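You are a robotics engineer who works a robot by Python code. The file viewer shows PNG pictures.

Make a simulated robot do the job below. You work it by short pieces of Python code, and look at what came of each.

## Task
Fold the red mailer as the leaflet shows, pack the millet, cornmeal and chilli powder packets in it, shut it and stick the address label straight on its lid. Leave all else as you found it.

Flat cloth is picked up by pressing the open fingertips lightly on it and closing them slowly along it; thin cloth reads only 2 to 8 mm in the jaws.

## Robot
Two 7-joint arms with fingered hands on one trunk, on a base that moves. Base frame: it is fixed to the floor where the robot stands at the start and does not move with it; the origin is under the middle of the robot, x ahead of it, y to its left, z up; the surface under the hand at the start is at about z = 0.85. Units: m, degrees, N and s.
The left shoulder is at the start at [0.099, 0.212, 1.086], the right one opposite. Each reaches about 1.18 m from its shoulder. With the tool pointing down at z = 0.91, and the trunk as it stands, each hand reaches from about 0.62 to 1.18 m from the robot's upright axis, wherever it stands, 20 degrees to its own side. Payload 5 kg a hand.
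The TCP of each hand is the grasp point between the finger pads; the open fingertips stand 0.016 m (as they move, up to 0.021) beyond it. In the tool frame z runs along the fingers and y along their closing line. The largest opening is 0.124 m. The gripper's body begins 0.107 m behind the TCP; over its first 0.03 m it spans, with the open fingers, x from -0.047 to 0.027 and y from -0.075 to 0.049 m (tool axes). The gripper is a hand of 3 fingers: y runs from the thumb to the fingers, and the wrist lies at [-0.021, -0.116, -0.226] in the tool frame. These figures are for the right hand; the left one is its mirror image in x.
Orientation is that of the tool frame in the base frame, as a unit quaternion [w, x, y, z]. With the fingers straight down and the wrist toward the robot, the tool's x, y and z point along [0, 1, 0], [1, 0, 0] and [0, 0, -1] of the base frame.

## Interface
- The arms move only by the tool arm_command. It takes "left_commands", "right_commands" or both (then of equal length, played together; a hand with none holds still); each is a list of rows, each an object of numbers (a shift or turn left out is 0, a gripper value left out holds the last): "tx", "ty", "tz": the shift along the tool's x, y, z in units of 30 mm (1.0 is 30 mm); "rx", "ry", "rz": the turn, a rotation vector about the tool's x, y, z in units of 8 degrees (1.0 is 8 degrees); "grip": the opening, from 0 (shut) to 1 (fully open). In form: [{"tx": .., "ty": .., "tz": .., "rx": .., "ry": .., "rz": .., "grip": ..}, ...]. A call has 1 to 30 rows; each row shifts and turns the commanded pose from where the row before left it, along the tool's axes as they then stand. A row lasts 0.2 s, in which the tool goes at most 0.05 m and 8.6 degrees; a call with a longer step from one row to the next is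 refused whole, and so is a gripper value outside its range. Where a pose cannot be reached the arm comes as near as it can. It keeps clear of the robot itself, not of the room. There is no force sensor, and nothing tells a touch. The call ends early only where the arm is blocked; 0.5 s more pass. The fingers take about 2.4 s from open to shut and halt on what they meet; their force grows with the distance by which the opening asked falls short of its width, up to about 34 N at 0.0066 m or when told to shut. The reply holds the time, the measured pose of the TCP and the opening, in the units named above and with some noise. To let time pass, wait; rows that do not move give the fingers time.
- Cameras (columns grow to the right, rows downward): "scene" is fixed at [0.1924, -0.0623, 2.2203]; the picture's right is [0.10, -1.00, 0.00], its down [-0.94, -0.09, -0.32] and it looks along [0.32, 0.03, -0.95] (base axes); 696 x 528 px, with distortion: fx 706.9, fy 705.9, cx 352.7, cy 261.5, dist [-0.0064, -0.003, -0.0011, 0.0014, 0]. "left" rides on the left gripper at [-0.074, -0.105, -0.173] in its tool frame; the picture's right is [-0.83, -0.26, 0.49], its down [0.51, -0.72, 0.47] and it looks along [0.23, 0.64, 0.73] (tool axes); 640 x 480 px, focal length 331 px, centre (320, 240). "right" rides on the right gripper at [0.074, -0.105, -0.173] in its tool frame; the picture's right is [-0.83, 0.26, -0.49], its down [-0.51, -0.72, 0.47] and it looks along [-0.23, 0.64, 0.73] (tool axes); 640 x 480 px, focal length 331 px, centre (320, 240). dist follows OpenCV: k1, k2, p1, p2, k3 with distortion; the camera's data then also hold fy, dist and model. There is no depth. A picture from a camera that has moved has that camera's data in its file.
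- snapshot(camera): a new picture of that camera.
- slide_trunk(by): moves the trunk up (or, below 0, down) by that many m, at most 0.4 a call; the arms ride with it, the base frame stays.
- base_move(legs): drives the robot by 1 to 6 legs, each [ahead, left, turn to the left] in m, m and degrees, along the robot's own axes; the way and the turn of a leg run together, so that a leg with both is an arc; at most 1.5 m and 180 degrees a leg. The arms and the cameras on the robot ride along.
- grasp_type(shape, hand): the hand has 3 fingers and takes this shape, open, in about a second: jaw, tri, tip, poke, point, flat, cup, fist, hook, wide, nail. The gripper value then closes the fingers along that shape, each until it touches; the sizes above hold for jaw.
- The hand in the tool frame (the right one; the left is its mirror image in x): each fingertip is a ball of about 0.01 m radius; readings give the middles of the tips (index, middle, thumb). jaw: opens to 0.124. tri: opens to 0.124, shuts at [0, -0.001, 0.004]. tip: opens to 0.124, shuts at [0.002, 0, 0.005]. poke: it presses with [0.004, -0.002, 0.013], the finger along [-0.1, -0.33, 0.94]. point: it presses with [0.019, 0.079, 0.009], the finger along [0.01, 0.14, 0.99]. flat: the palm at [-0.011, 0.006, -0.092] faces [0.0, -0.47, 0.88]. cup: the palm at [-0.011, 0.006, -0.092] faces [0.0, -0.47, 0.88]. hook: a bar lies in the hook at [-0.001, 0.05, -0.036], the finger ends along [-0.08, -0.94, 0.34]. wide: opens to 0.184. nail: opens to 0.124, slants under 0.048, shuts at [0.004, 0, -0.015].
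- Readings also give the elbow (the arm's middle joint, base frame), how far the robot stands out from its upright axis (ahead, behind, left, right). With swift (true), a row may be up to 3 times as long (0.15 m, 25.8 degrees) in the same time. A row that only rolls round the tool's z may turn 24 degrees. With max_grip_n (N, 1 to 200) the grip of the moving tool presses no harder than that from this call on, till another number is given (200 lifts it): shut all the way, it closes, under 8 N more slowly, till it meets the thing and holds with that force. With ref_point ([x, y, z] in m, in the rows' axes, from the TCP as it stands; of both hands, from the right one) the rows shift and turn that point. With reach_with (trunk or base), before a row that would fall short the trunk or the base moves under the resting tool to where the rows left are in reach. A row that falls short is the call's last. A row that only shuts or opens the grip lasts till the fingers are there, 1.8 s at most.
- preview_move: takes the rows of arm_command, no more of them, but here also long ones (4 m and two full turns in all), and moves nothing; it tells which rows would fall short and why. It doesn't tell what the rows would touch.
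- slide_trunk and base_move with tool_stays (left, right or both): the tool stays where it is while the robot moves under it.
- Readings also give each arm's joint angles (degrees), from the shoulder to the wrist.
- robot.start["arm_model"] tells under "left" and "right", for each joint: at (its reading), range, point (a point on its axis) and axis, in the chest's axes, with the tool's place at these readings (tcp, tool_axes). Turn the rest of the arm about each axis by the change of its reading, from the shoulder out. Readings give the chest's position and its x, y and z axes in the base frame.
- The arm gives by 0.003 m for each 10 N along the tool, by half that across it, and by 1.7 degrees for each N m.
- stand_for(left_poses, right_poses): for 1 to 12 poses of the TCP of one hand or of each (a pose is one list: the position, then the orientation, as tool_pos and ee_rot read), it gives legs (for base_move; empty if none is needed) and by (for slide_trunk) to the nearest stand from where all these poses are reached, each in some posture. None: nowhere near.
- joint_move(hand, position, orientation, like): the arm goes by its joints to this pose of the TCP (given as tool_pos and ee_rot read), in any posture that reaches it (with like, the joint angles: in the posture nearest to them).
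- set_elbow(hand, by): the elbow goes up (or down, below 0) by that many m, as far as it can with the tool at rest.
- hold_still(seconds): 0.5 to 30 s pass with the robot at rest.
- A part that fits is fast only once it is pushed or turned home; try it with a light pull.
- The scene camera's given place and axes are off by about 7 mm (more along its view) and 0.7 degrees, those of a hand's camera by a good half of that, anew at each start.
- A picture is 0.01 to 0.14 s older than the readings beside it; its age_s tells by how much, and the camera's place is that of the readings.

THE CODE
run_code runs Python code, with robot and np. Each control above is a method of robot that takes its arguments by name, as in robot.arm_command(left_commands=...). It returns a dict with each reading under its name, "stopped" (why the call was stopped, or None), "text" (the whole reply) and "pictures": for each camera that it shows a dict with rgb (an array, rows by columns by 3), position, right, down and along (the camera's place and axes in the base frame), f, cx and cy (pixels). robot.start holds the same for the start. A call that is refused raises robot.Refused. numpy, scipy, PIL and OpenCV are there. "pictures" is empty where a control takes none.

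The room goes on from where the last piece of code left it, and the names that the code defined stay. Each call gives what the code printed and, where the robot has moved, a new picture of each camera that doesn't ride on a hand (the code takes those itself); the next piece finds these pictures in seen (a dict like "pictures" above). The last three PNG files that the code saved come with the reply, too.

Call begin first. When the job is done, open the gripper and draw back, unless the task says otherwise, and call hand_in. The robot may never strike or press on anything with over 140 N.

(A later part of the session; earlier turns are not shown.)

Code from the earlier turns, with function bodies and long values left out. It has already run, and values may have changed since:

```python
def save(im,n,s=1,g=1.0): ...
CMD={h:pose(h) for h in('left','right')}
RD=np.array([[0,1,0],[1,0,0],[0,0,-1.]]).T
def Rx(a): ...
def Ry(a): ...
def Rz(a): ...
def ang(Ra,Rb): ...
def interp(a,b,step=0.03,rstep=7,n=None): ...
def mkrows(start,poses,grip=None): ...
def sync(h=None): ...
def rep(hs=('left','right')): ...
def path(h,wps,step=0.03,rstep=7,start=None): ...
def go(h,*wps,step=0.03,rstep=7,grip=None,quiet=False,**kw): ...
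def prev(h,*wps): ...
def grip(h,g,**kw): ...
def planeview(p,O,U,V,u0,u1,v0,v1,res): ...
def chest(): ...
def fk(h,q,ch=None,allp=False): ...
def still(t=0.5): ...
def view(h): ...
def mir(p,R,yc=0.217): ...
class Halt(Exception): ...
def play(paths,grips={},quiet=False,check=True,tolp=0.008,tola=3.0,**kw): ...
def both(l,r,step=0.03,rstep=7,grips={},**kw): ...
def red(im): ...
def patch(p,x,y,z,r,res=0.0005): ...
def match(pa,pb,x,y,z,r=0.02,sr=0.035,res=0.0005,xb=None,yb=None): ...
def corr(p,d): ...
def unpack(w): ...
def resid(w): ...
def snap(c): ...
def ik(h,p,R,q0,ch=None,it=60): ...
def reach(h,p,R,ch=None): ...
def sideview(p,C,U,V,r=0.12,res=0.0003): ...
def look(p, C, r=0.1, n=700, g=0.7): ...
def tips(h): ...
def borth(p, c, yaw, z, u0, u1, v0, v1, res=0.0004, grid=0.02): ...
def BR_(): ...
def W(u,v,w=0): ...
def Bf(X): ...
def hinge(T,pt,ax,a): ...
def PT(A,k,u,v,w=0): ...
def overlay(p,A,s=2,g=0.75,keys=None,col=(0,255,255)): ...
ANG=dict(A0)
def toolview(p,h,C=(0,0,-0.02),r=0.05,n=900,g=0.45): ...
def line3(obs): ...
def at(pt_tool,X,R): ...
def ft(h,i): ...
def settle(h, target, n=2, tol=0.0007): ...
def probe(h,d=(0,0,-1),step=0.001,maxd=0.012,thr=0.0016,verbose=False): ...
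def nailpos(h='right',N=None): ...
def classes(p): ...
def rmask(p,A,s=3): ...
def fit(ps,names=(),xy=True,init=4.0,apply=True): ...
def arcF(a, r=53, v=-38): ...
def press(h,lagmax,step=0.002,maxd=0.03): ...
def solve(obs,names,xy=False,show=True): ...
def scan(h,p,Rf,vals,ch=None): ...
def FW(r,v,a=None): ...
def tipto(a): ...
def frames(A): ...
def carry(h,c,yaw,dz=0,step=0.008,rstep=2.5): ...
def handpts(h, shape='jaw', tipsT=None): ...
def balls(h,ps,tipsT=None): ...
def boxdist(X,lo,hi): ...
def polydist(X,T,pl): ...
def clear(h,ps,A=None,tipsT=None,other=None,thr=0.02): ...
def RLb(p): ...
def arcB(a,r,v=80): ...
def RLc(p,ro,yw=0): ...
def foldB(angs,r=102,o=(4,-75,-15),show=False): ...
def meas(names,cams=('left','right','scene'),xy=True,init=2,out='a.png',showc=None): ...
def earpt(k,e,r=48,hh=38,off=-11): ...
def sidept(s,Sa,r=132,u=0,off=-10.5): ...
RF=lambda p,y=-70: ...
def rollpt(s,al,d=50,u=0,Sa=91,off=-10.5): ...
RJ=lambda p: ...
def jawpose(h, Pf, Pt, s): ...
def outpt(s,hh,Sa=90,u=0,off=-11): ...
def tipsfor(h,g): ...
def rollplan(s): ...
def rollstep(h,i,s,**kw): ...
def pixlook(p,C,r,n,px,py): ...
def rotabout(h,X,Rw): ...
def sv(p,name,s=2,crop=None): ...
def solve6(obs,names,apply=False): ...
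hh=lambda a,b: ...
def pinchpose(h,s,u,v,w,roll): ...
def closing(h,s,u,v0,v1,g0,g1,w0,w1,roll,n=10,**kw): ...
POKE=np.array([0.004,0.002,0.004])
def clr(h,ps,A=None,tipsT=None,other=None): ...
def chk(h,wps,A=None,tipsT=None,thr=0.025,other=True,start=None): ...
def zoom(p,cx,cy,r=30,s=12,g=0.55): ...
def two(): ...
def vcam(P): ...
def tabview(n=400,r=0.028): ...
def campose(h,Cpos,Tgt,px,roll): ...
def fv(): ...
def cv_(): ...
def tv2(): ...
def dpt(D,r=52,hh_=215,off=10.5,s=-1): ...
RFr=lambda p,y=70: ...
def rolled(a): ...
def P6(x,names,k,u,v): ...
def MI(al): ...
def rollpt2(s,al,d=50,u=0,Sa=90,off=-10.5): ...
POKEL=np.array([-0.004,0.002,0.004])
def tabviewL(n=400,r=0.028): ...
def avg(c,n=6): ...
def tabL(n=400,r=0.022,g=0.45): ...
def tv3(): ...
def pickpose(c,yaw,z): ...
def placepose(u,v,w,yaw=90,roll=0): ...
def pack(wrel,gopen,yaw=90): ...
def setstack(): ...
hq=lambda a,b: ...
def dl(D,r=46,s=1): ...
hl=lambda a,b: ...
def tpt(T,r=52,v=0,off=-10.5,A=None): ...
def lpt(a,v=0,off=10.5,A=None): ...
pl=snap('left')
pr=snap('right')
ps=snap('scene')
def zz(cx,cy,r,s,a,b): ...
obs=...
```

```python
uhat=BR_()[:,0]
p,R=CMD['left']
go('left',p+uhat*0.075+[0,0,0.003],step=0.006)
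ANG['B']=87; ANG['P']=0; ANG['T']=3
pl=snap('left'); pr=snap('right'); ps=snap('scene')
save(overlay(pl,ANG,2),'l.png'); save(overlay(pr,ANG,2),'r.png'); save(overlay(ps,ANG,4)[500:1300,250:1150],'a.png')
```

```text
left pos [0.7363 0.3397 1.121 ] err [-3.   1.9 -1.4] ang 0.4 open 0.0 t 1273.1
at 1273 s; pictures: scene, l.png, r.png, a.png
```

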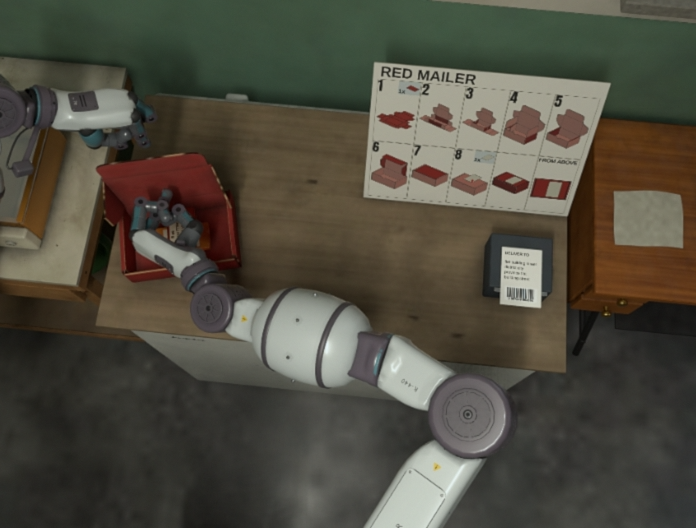

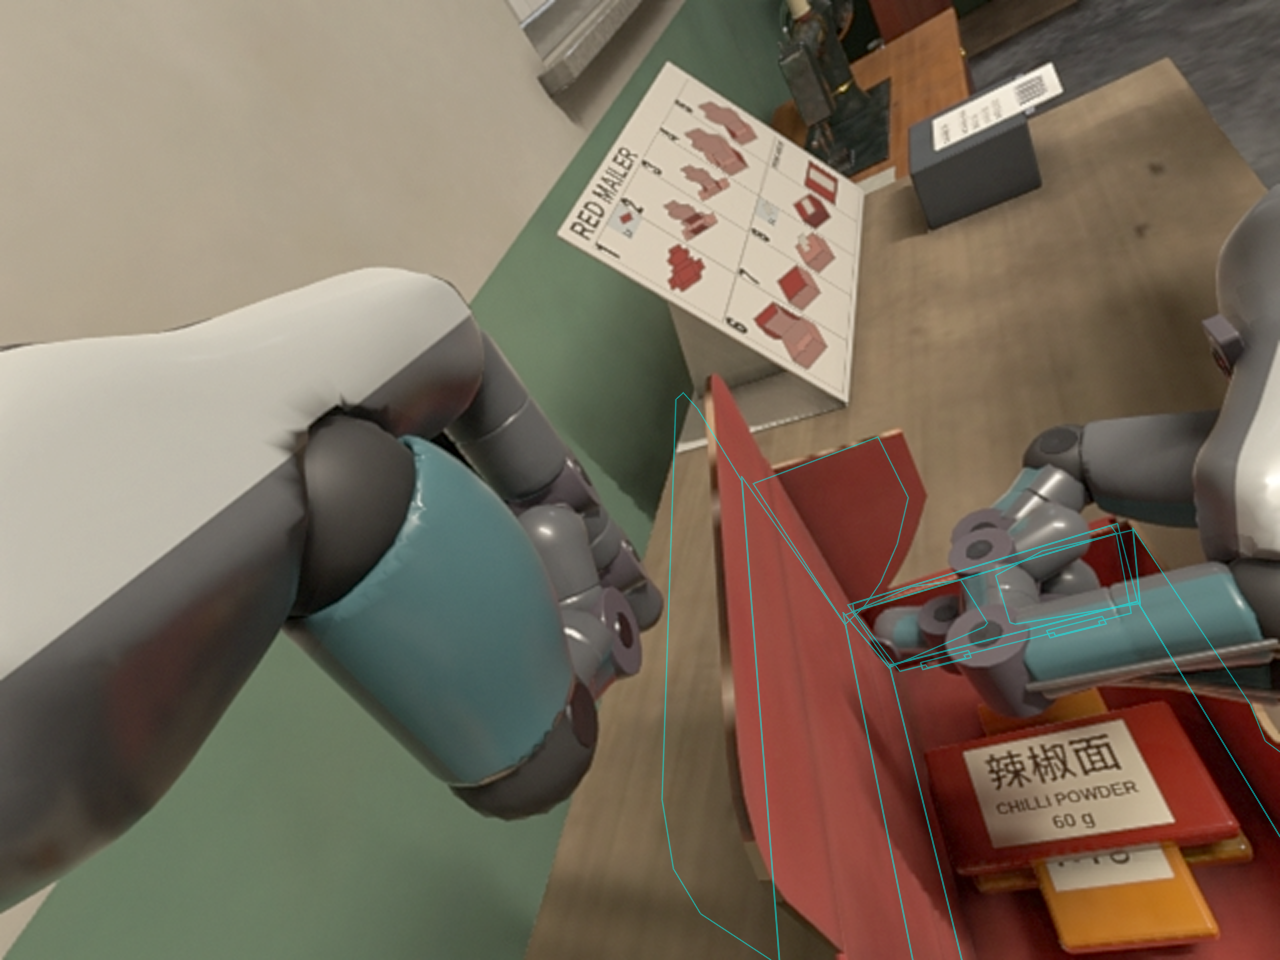

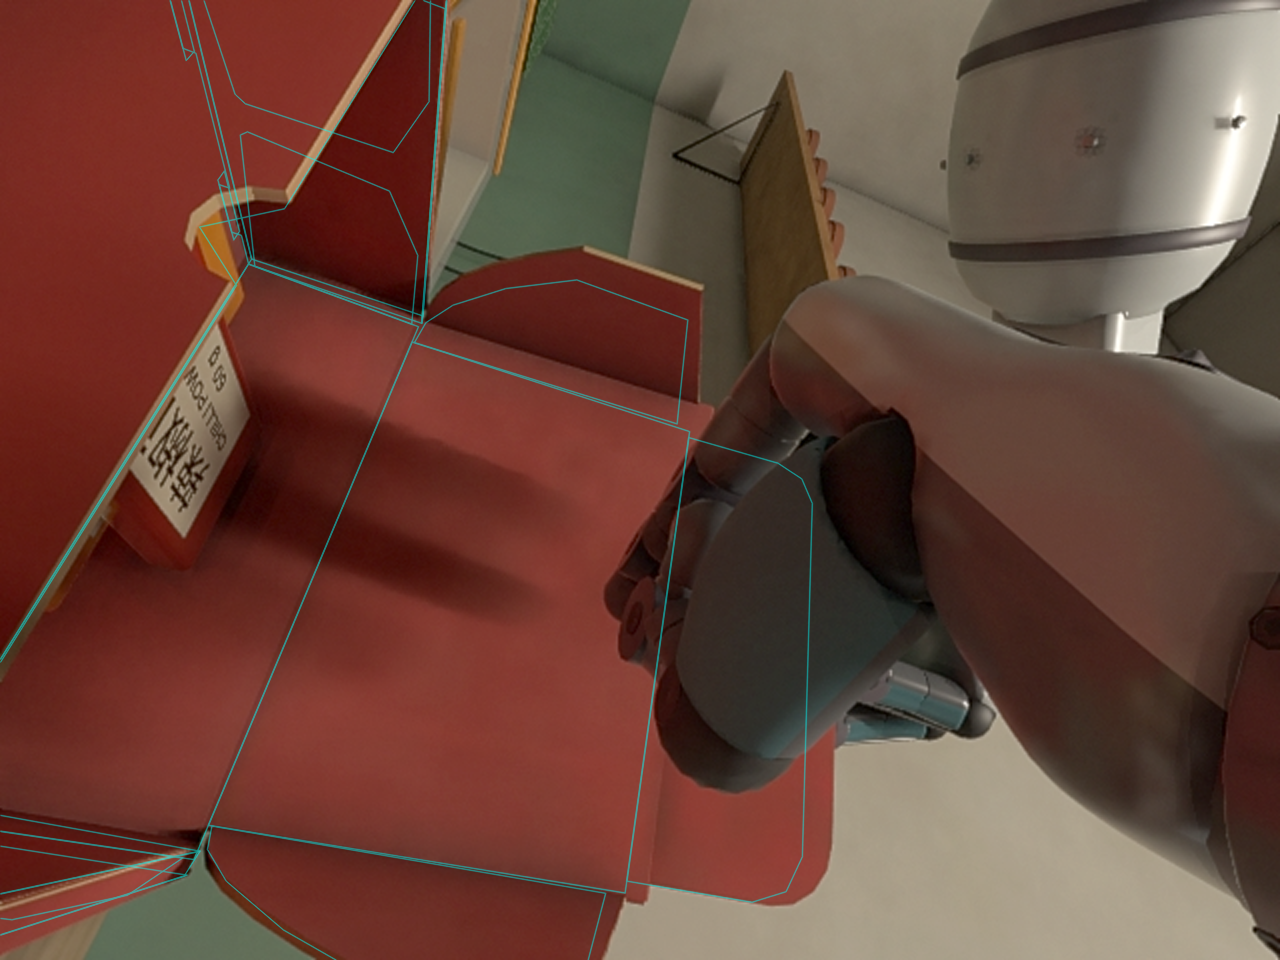

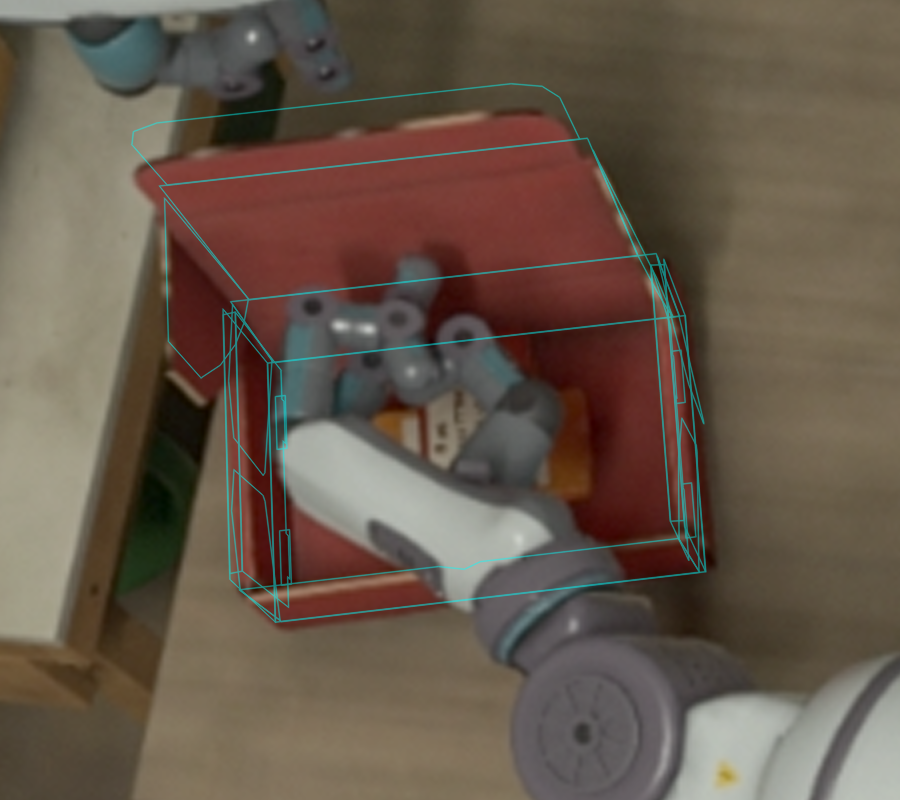

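```python
def q4(a,b): return ((250+a+0.5)/4-0.5,(500+b+0.5)/4-0.5)
obs=[(ps,'base',(-70,107.5,-1),q4(277,628)),(ps,'base',(-70,-107.5,-1),q4(714,563)),(ps,'F',(-139.5,104.5,0),q4(244,600)),(ps,'F',(-139.5,-104.5,0),q4(703,536)),
(pr,'F',(-139.5,-10,0),hh(229,288)),(pr,'F',(-139.5,10,0),hh(286,195)),
(pr,'Dl',(200,159,0),hh(583,248)),(pr,'Dl',(246,159,0),hh(701,287)),(pr,'L',(273.5,-95.5,0),hh(645,900)),(pr,'L',(142,-95.5,0),hh(208,828)),(pr,'L',(142,95.5,0),hh(420,326)),(pr,'L',(273.5,95.5,0),hh(712,409)),
(pl,'Dr',(246,-159,0),hh(901,431)),(pl,'Dr',(200,-159,0),hh(926,494)),(pl,'L',(266,-95.5,0),hh(775,471)),(pr,'T',(320,-92,0),hh(775,904)),(pr,'T',(339,-75,0),hh(830,858)),(pl,'T',(328,-90,0),hh(714,376))]
solve(obs,['B','L','T','Dl','Dr'],xy=True)
save(overlay(pl,ANG,2),'l.png'); save(overlay(pr,ANG,2),'r.png')
res=[]
for pit in (-80,-90,-100,-110,-120):
  for roll in (-70,-90,-110,-130,-150):
    for yw in (0,15,-15):
      R_=BR_()@Rz(yw)@Ry(pit)@RD@Rz(roll); P=at(POKE,lpt(115,off=11),R_)
      c=clr('right',P,{'T':97}); c2=clr('right',P,{'T':85})
      oth=min(v[0] for k,v in c.items() if k not in('T','L'))
      q,e,m=reach('right',*P)
      res.append((round(min(c['T'][0],c2['T'][0])*1000,1),round(oth*1000),pit,roll,yw,c['T'][1],float(e),float(m)))
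for r in sorted([r for r in res if r[1]>10 and r[6]<0.002],reverse=True)[:15]: print(r)
```

```text
{'B': 92.7, 'L': 0.6, 'T': 0.8, 'Dl': 82.5, 'Dr': 68.0} [0.6453 0.309 ] 12.9 res [ 0.8  0.9 -1.1  2.6 -0.1 -0.3 -5.1  0.9 -1.1 -2.6 -4.6  3.7 -2.1 -0.5 -1.9 -0.3 -3.4 -2.1 -1.1 -2.  -2.3 -0.7 -3.9  1.1  1.5 -1.7  1.  -1.6  0.7
  2.4 -1.5  0.9 -2.6 -0.1  3.8  3. ]
(np.float64(6.4), 13, -120, -110, 15, 'index2', 0.0001, 43.7)
(np.float64(6.2), 17, -120, -110, -15, 'index2', 0.0002, 36.0)
(np.float64(5.5), 34, -120, -130, 0, 'index2', 0.0002, 35.2)
(np.float64(5.4), 30, -120, -130, -15, 'index2', 0.0002, 35.2)
(np.float64(4.7), 37, -120, -150, 0, 'index2', 0.0002, 34.2)
(np.float64(4.6), 37, -120, -150, -15, 'index2', 0.0002, 36.4)
(np.float64(2.1), 49, -110, -130, 0, 'thumb2', 0.0002, 34.4)
(np.float64(1.2), 38, -120, -150, 15, 'thumb2', 0.0002, 32.7)
(np.float64(0.9), 22, -110, -110, 0, 'middle2', 0.0001, 36.1)
(np.float64(0.7), 37, -110, -150, -15, 'thumb2', 0.0002, 36.3)
(np.float64(0.6), 32, -110, -130, -15, 'middle2', 0.0002, 34.4)
(np.float64(0.1), 33, -110, -110, -15, 'middle2', 0.0002, 34.2)
(np.float64(-1.0), 29, -120, -130, 15, 'thumb1', 0.0001, 39.3)
(np.float64(-1.1), 45, -110, -150, 0, 'thumb2', 0.0002, 34.1)
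(np.float64(-3.5), 14, -110, -110, 15, 'thumb1', 0.0001, 41.8)
at 1273 s; pictures: l.png, r.png
```

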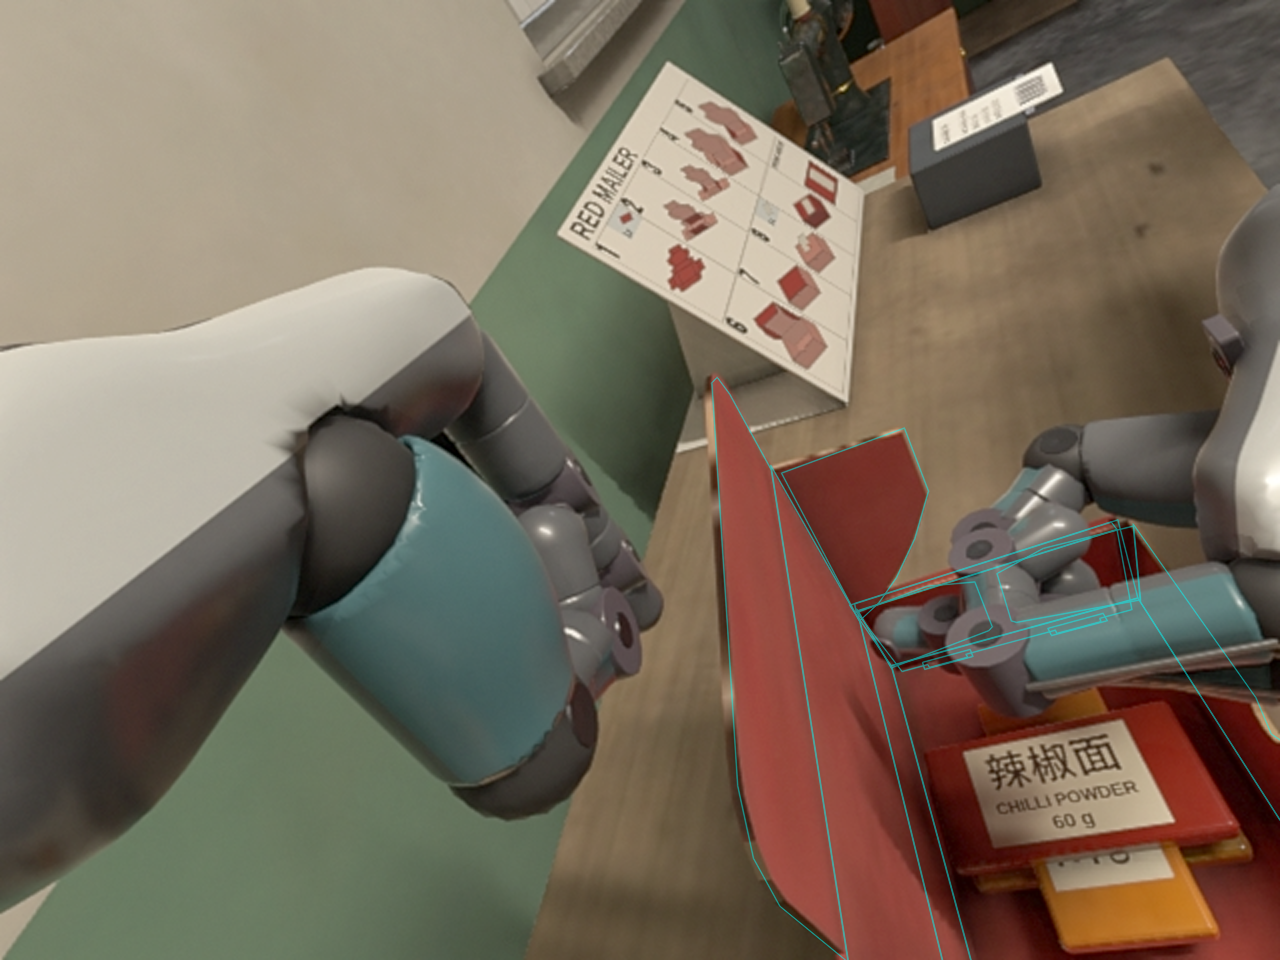

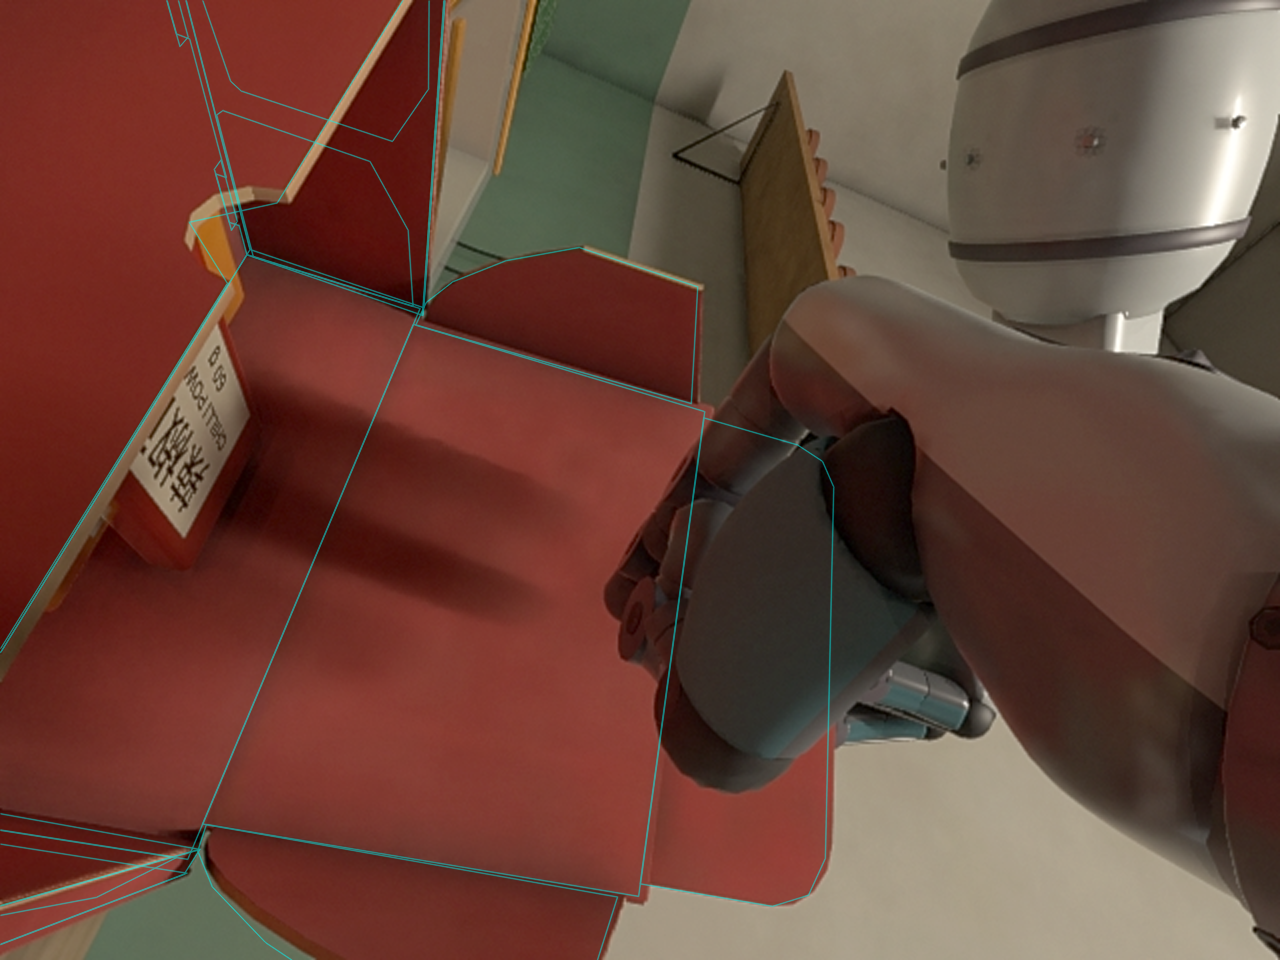

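```python
Rb=BR_()@Ry(-88)@RD@Rz(-95)
Rt=BR_()@Rz(-75)@Ry(-15)@RD
A1={'B':92,'L':0}
Pb=at(POKE,lpt(118,v=0,off=11.5,A=A1),Rb)
def rT(T): return np.interp(T,[0,45,97],[59,46,40])
for T in (0,30,45,55,65):
    P=at(POKEL,tpt(T,r=rT(T),A=A1),Rt)
    print(T,Bf(tpt(T,r=rT(T),A=A1)).round(),'L:',clear('left',P,{'T':T},other=(Pb,)),'| R:',clear('right',Pb,{'T':T},thr=0.03))
P40=at(POKE,lpt(118,v=0,off=26,A=A1),Rb)
chk('right',[P40,Pb],thr=0.04)
PL0=at(POKEL,tpt(-12,r=60,A=A1),Rt)
chk('left',[PL0],thr=0.04)
print(Bf(tips('left'))[0],Bf(tips('right'))[0])
```

```text
0 [ 71.   0. 263.] L: T:4(index2) | R: L:-2(index2) T:7(index2)
30 [ 45.   0. 252.] L: T:4(index2) hand:43(index2/middle2) | R: L:-2(index2) T:7(index2)
45 [ 36.   0. 242.] L: T:3(index2) hand:31(index2/middle2) | R: L:-2(index2) T:7(index2)
55 [ 31.  -0. 237.] L: T:3(index2) hand:23(index2/middle2) | R: L:-2(index2) T:7(index2)
65 [ 27.  -0. 230.] L: T:3(index2) hand:15(index2/middle2) | R: L:-2(index2) T:5(middle1)
right path n=6: L:-2(index2@5) T:7(index2@5) Dr:37(thumb1@5) hand:60(index2/index2@5)
left path n=2: T:17(index2@1) hand:85(index2/index2@1)
[ 90.7533   7.0711 253.7496] [ 28.6576  -9.2798 174.8808]
at 1273 s; pictures: none, as the robot has not moved
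```

```python
go('right',P40); settle('right',P40); go('right',Pb,step=0.006)
go('left',PL0); settle('left',PL0)
print(Bf(tips('left'))[0],Bf(tips('right'))[0],Bf(lpt(118,off=11.5,A=A1)))
go('left',*[at(POKEL,tpt(T,r=rT(T),A=A1),Rt) for T in range(-5,31,5)],step=0.006)
ANG.update(A1); ANG['T']=30
pl=snap('left'); pr=snap('right')
save(overlay(pl,ANG,2),'l.png'); save(overlay(pr,ANG,2),'r.png'); rep()
```

```text
right pos [0.6792 0.3136 1.0594] err [ 0.8 -1.3  3.1] ang 0.3 open 0.0 t 1274.2
right pos [0.691  0.3168 1.0569] err [-1.6 -1.3  0.1] ang 0.4 open 0.0 t 1277.5
left pos [0.7287 0.3349 1.126 ] err [-0.3  2.7 -2. ] ang 0.2 open 0.0 t 1278.4
[ 81.6018   0.7268 260.2646] [ 49.6755  -3.3388 188.0292] [ 51.911    0.     188.4835]
left pos [0.6919 0.321  1.1204] err [ 0.4 -2.6  1.4] ang 0.5 open 0.0 t 1282.7
left pos [0.6919 0.321  1.1204] err [ 0.4 -2.6  1.4] ang 0.5 open 0.0 t 1282.7
right pos [0.6895 0.3159 1.0559] err [-3.1 -2.2 -0.9] ang 0.3 open 0.0 t 1282.7
at 1283 s; pictures: scene, l.png, r.png
```

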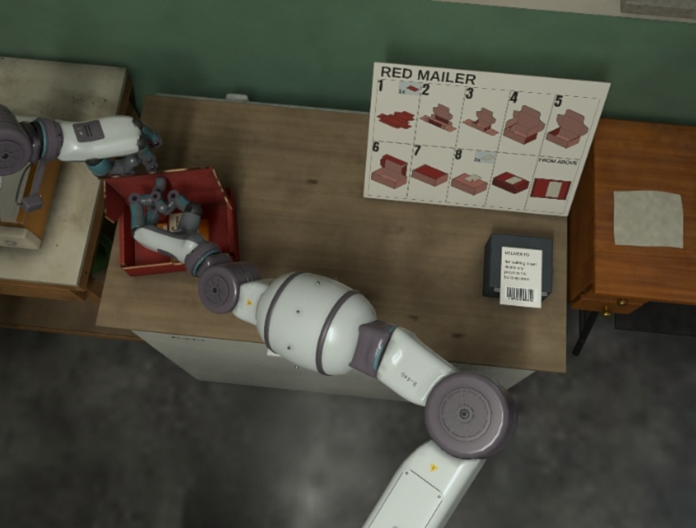

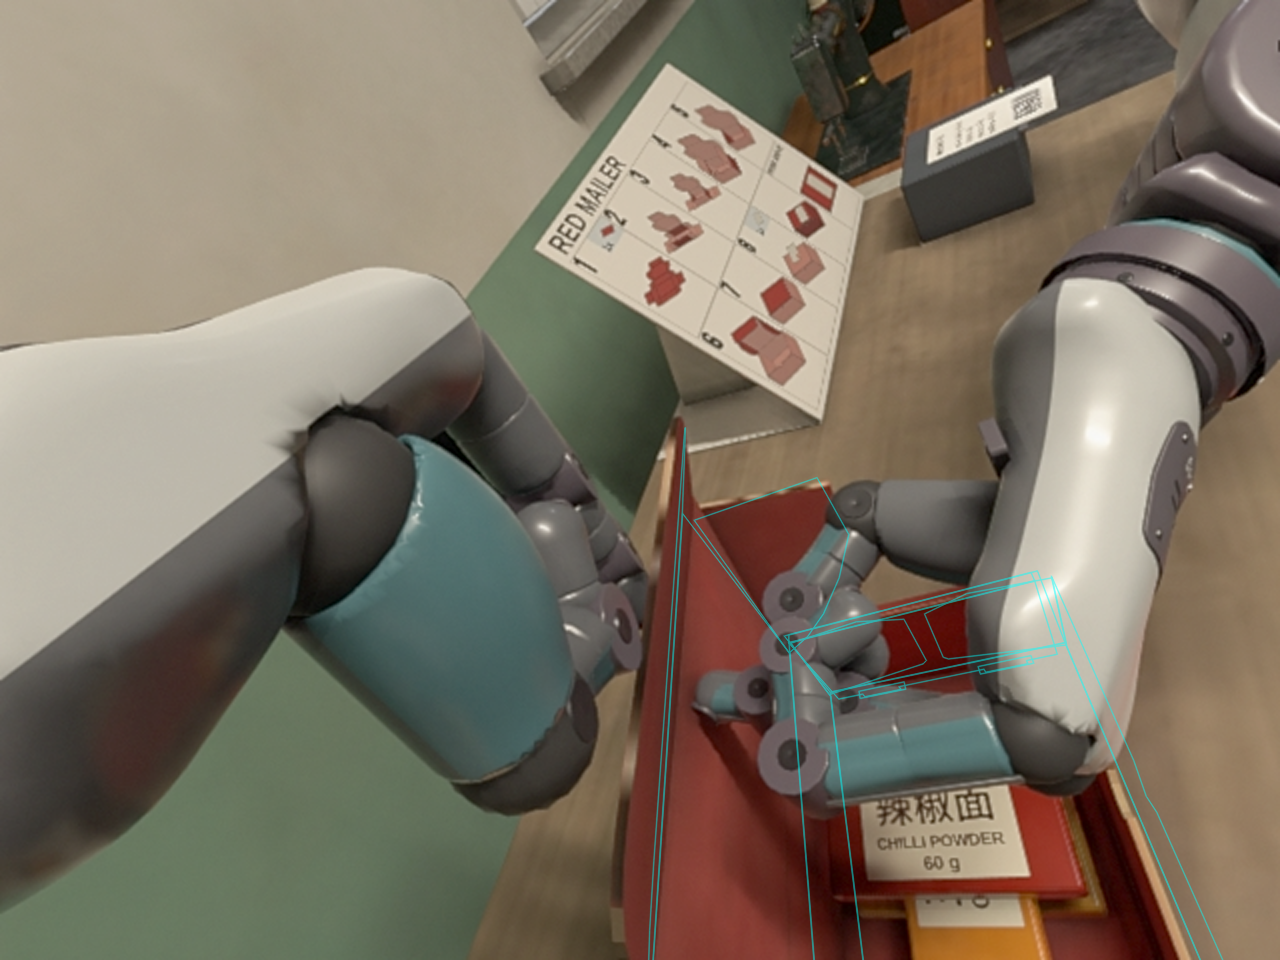

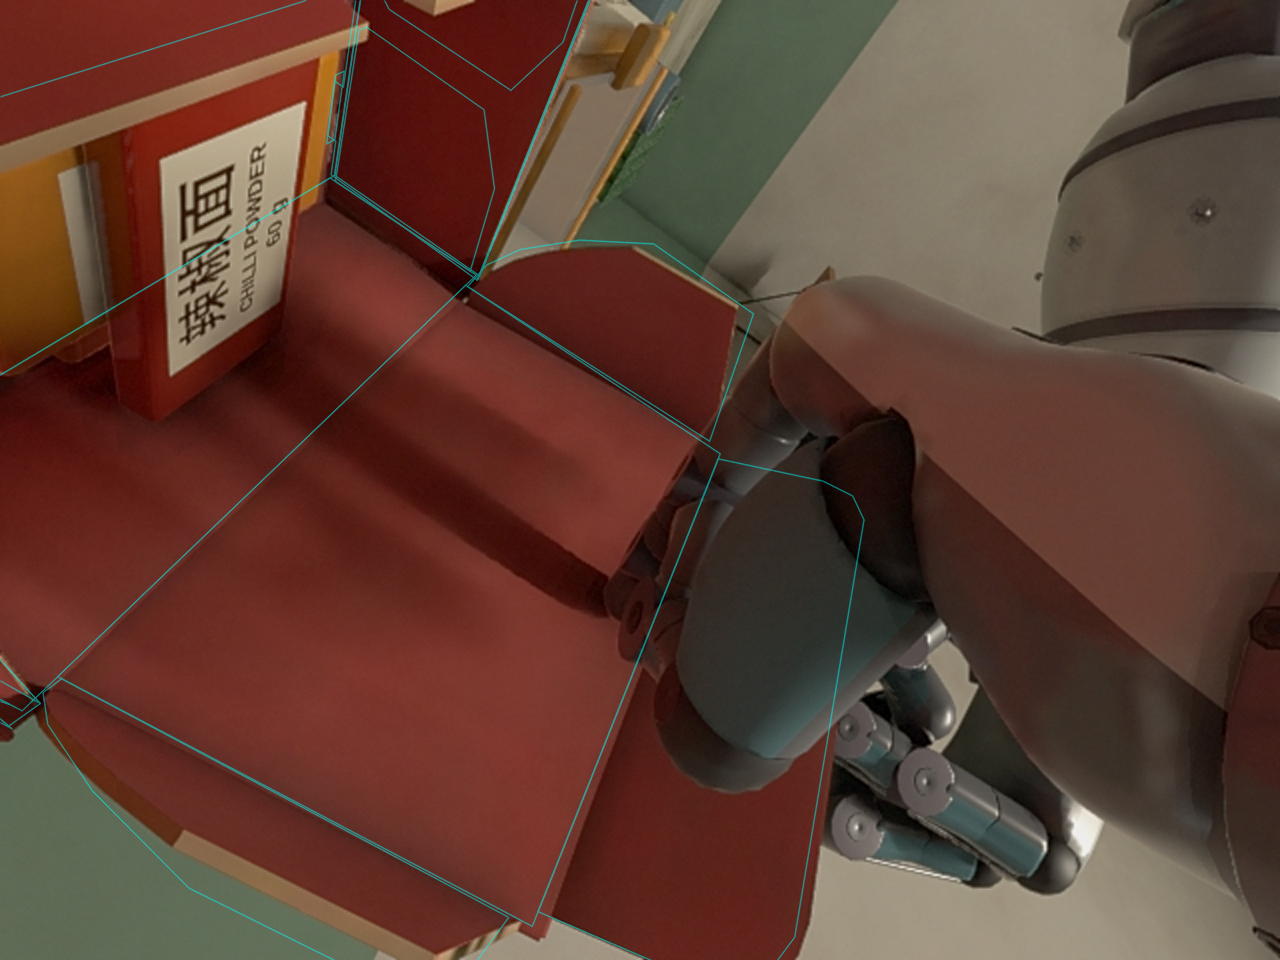

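```python
go('left',*[at(POKEL,tpt(T,r=rT(T),A=A1),Rt) for T in range(35,56,5)],step=0.006)
ANG['T']=52
pl=snap('left'); pr=snap('right'); ps=snap('scene')
save(overlay(pl,ANG,2),'l.png'); save(overlay(pr,ANG,2),'r.png'); save(overlay(ps,ANG,4)[500:1300,250:1150],'a.png'); rep()
```

```text
left pos [0.6779 0.3172 1.1068] err [ 0.2 -3.2  2.8] ang 0.4 open 0.0 t 1284.3
left pos [0.6779 0.3172 1.1068] err [ 0.2 -3.2  2.8] ang 0.4 open 0.0 t 1284.3
right pos [0.6905 0.3159 1.0555] err [-2.1 -2.2 -1.3] ang 0.2 open 0.0 t 1284.3
at 1284 s; pictures: scene, l.png, r.png, a.png
```

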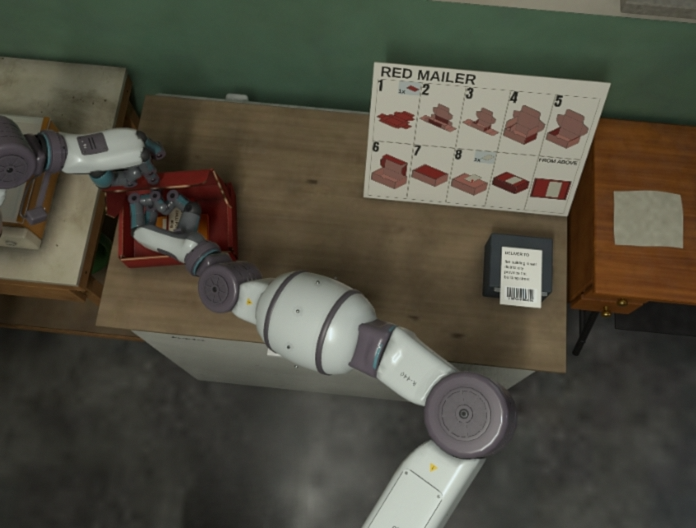

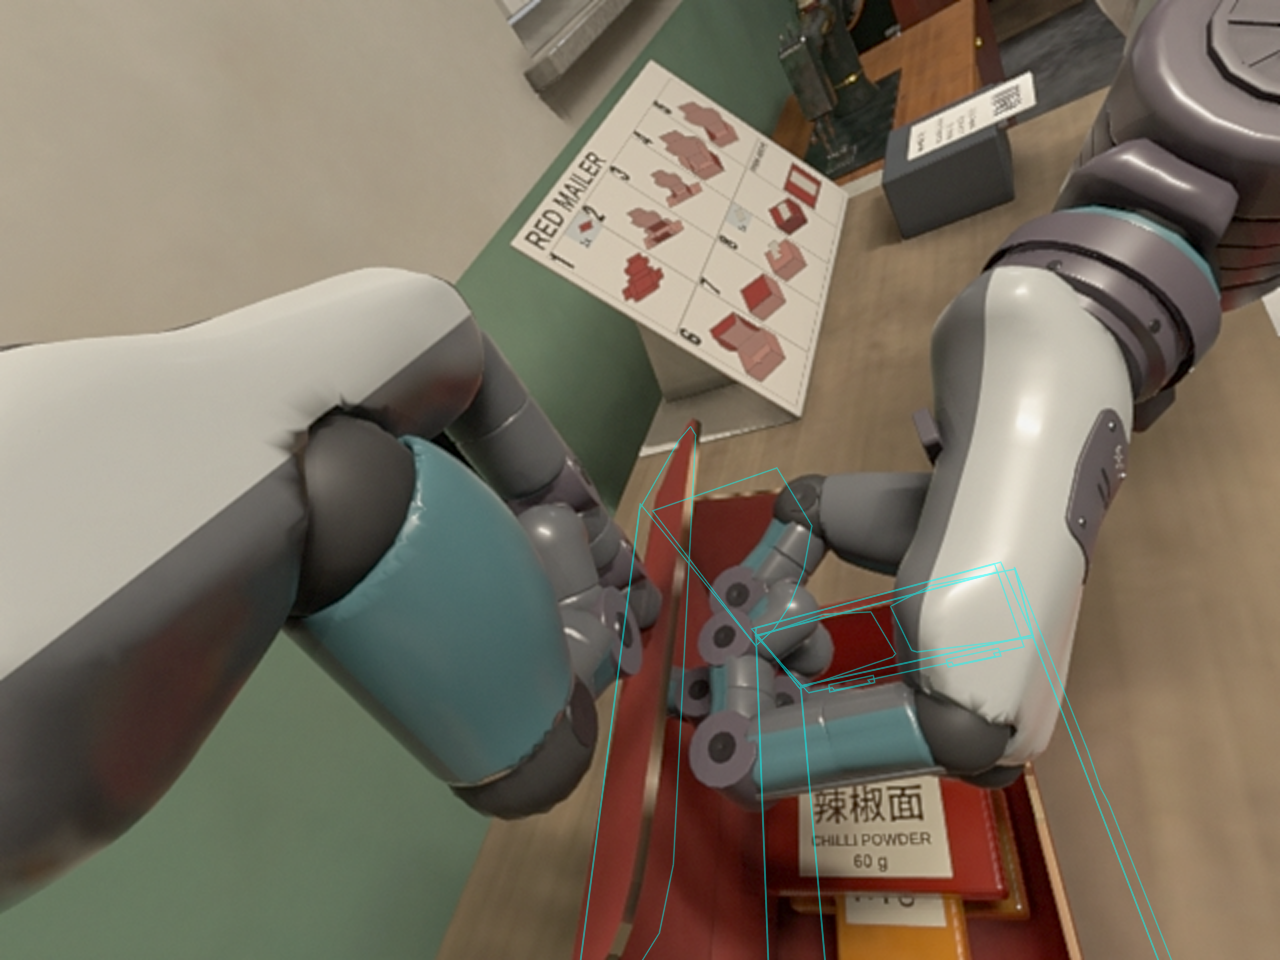

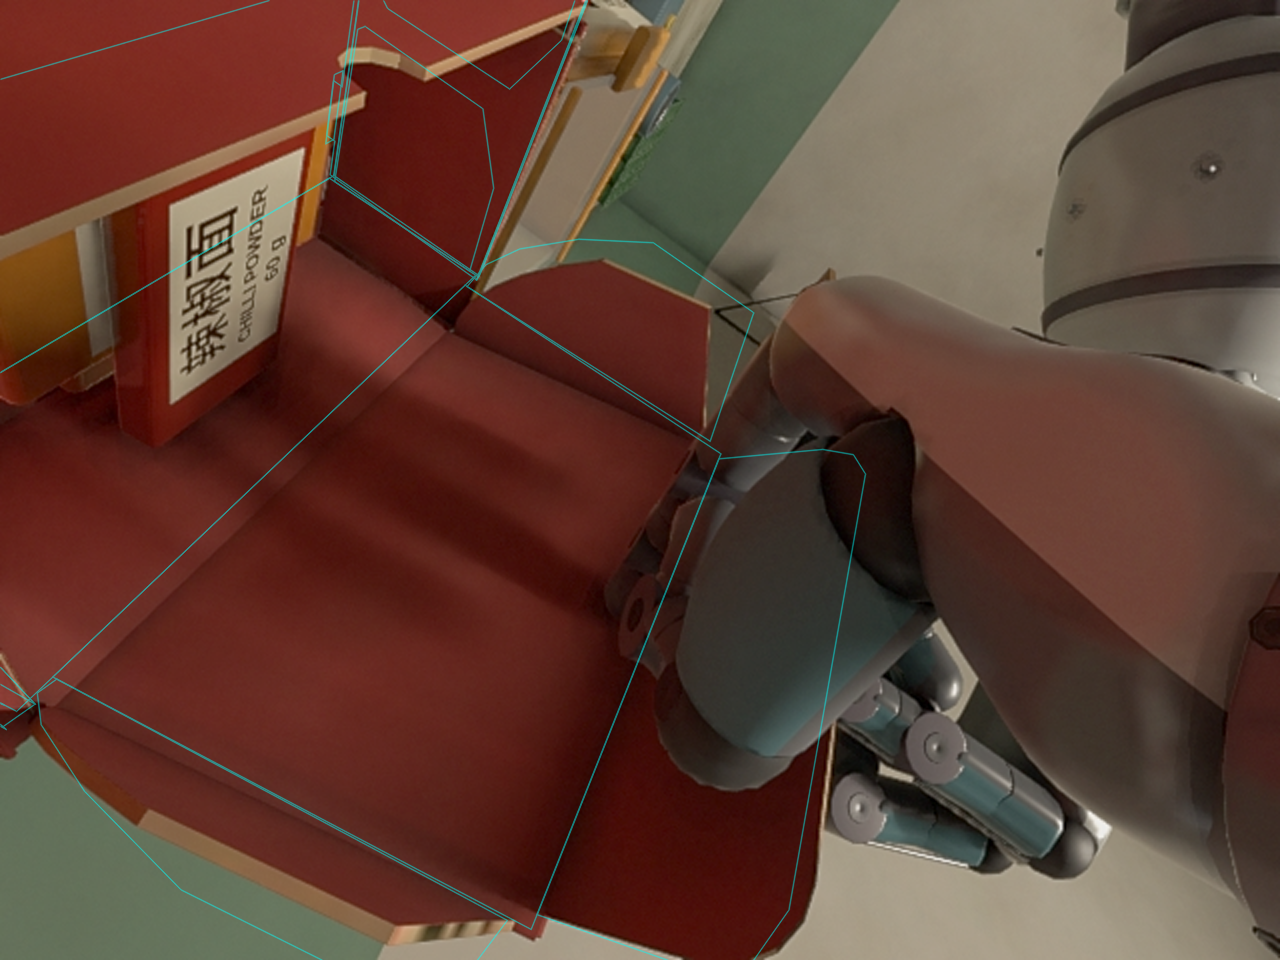

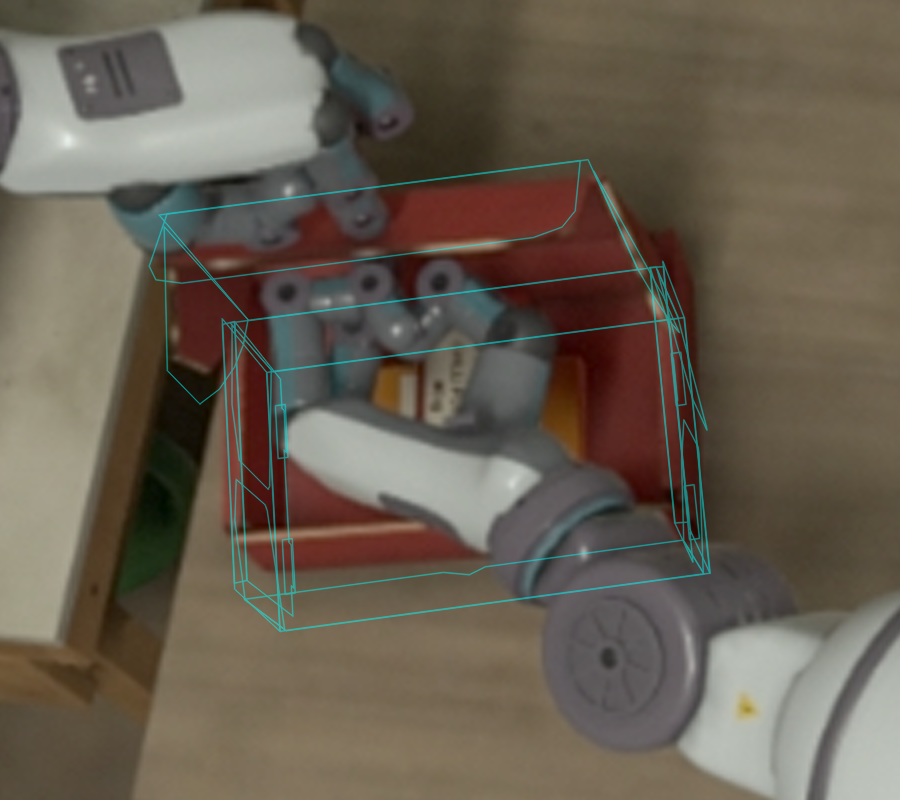

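```python
obs=[(ps,'base',(-70,107.5,-1),q4(268,568)),(ps,'F',(-139.5,104.5,0),q4(232,538)),
(pr,'F',(-139.5,-10,0),hh(362,100)),(pr,'F',(-139.5,10,0),hh(428,74)),
(pr,'Dl',(200,159,0),hh(603,260)),(pr,'Dl',(246,159,0),hh(710,308)),(pr,'L',(273.5,-95.5,0),hh(535,935)),(pr,'L',(142,-95.5,0),hh(45,706)),(pr,'L',(142,95.5,0),hh(450,330)),
(pr,'Dr',(200,-159,0),hh(144,818)),(pr,'Dr',(246,-159,0),hh(393,935)),(pr,'T',(339,-75,0),hh(812,905)),(pl,'T',(330,-89,0),hh(696,423)),(ps,'L',(273.5,-95.5,0),q4(603,178))]
solve(obs,['B','L','T','Dl','Dr'],xy=True)
save(overlay(pl,ANG,2),'l.png'); save(overlay(pr,ANG,2),'r.png'); save(overlay(ps,ANG,4)[500:1300,250:1150],'a.png')
def inpanel(k,X,A=None):
    T=frames({**ANG,**(A or {})})[k]; return (np.linalg.inv(T)@np.append(Bf(X),1))[:3].round(1)
print('left tip in tuck',inpanel('T',tips('left')[0])-[273.5,0,0],'right tip in lid',inpanel('L',tips('right')[0])-[141,0,0])
```

```text
{'B': 95.2, 'L': 6.8, 'T': 34.6, 'Dl': 81.7, 'Dr': 71.5} [0.6688 0.3155] 8.0 res [-1.1  0.3 -1.6 -0.9 -0.4 -2.1 -5.8  0.7  0.7 -0.2 -0.3  0.7 -1.4 -1.7  2.3 -0.7 -2.9  2.2 -1.8 -1.   2.8  1.1  0.1 -0.1  0.1 -0.8 -2.1  1.5]
left tip in tuck [48.9 -3.7 -6.8] right tip in lid [122.6  -1.5  12.9]
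at 1284 s; pictures: l.png, r.png, a.png
```

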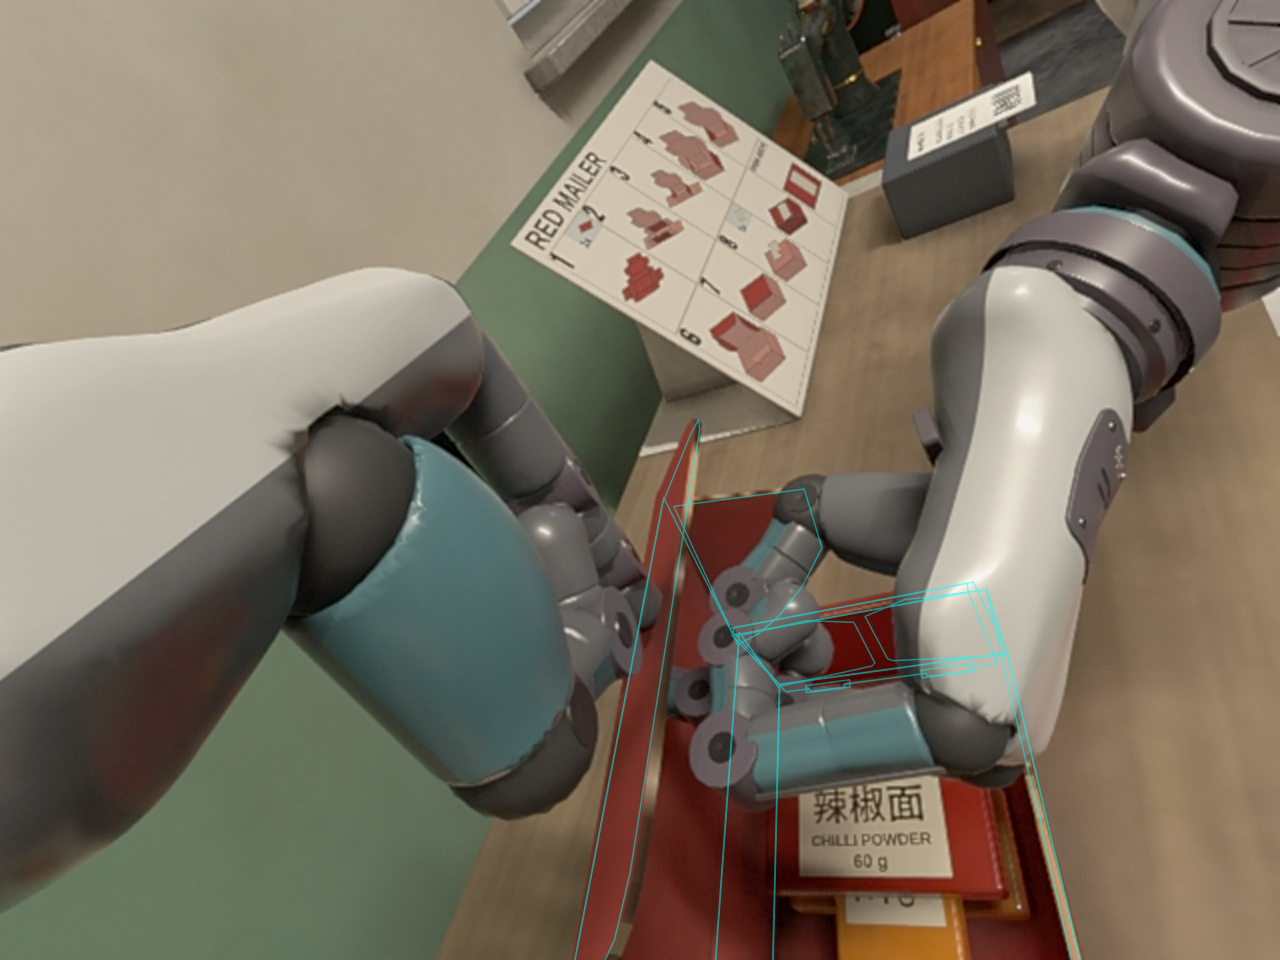

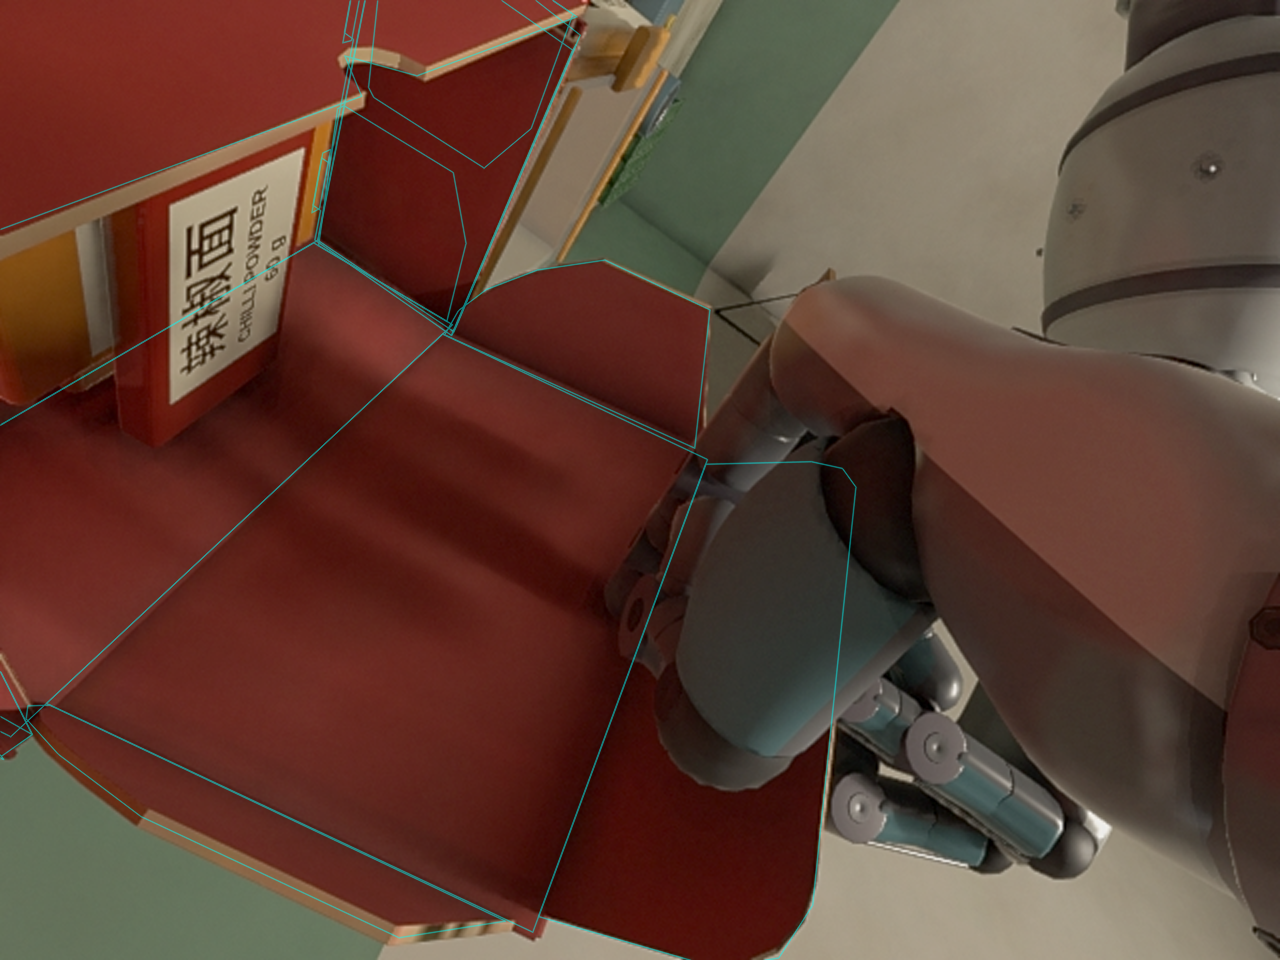

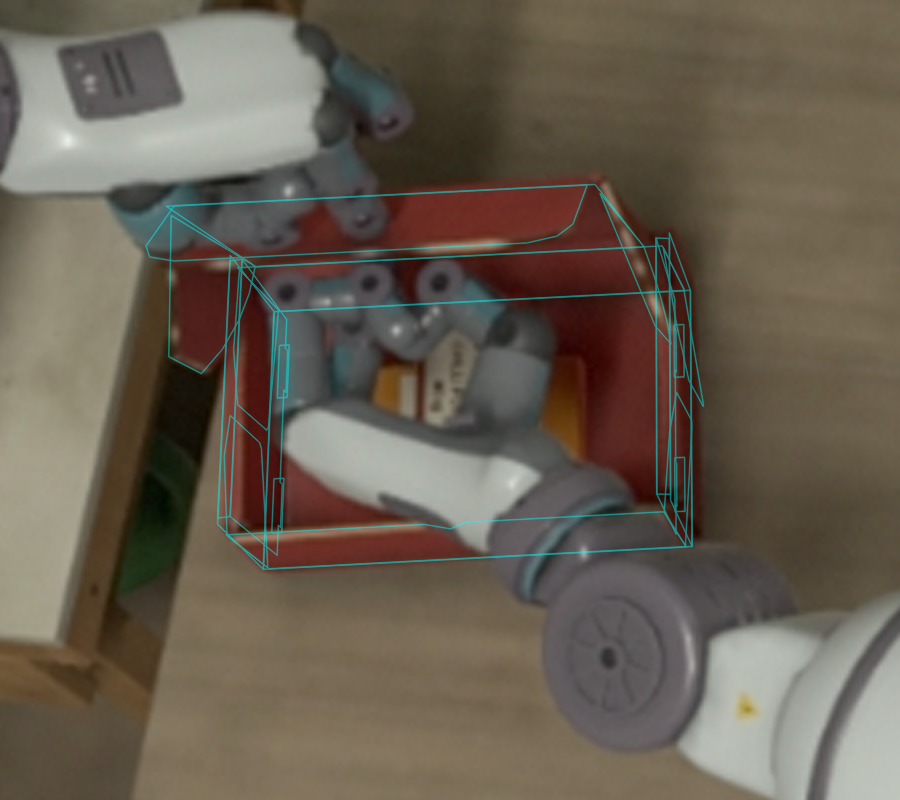

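```python
Rb=CMD['right'][1]; Rt=CMD['left'][1]
def stepT(T):
    r=np.interp(T,[38,95],[48,40]); a=np.interp(T,[38,65,95],[122,92,72])
    return at(POKEL,tpt(T,r=r,v=-2,off=-9.5),Rt), at(POKE,lpt(a,v=-1.5,off=12),Rb)
for T in (38,50,60,70,80,95):
    Pl,Pr=stepT(T)
    print(T,'L:',clear('left',Pl,{'T':T},other=(Pr,)),'| R:',clear('right',Pr,{'T':T},thr=0.03))
print((stepT(38)[0][0]-CMD['left'][0])*1000,(stepT(38)[1][0]-CMD['right'][0])*1000)
```

```text
38 L: T:-2(index2) hand:24(index2/middle2) | R: L:2(index2) T:5(index2)
50 L: T:-2(index2) hand:23(index2/middle2) | R: L:2(index2) T:16(index2) Dr:26(thumb1)
60 L: T:-2(index2) hand:24(index2/middle2) | R: L:2(index2) Dr:21(thumb1) T:23(middle1)
70 L: T:-1(index2) hand:23(index2/middle2) | R: L:2(index2) Dr:19(thumb1) T:23(middle2)
80 L: T:-1(index2) hand:22(index2/middle2) | R: L:2(index2) Dr:19(thumb1) T:20(middle2)
95 L: T:-1(index2) hand:21(index2/middle2) | R: L:2(index2) T:13(middle2) Dr:19(thumb1)
[-1.3338 -1.6996  1.795 ] [-0.8394 -2.9427 -0.9632]
at 1284 s; pictures: none, as the robot has not moved
```

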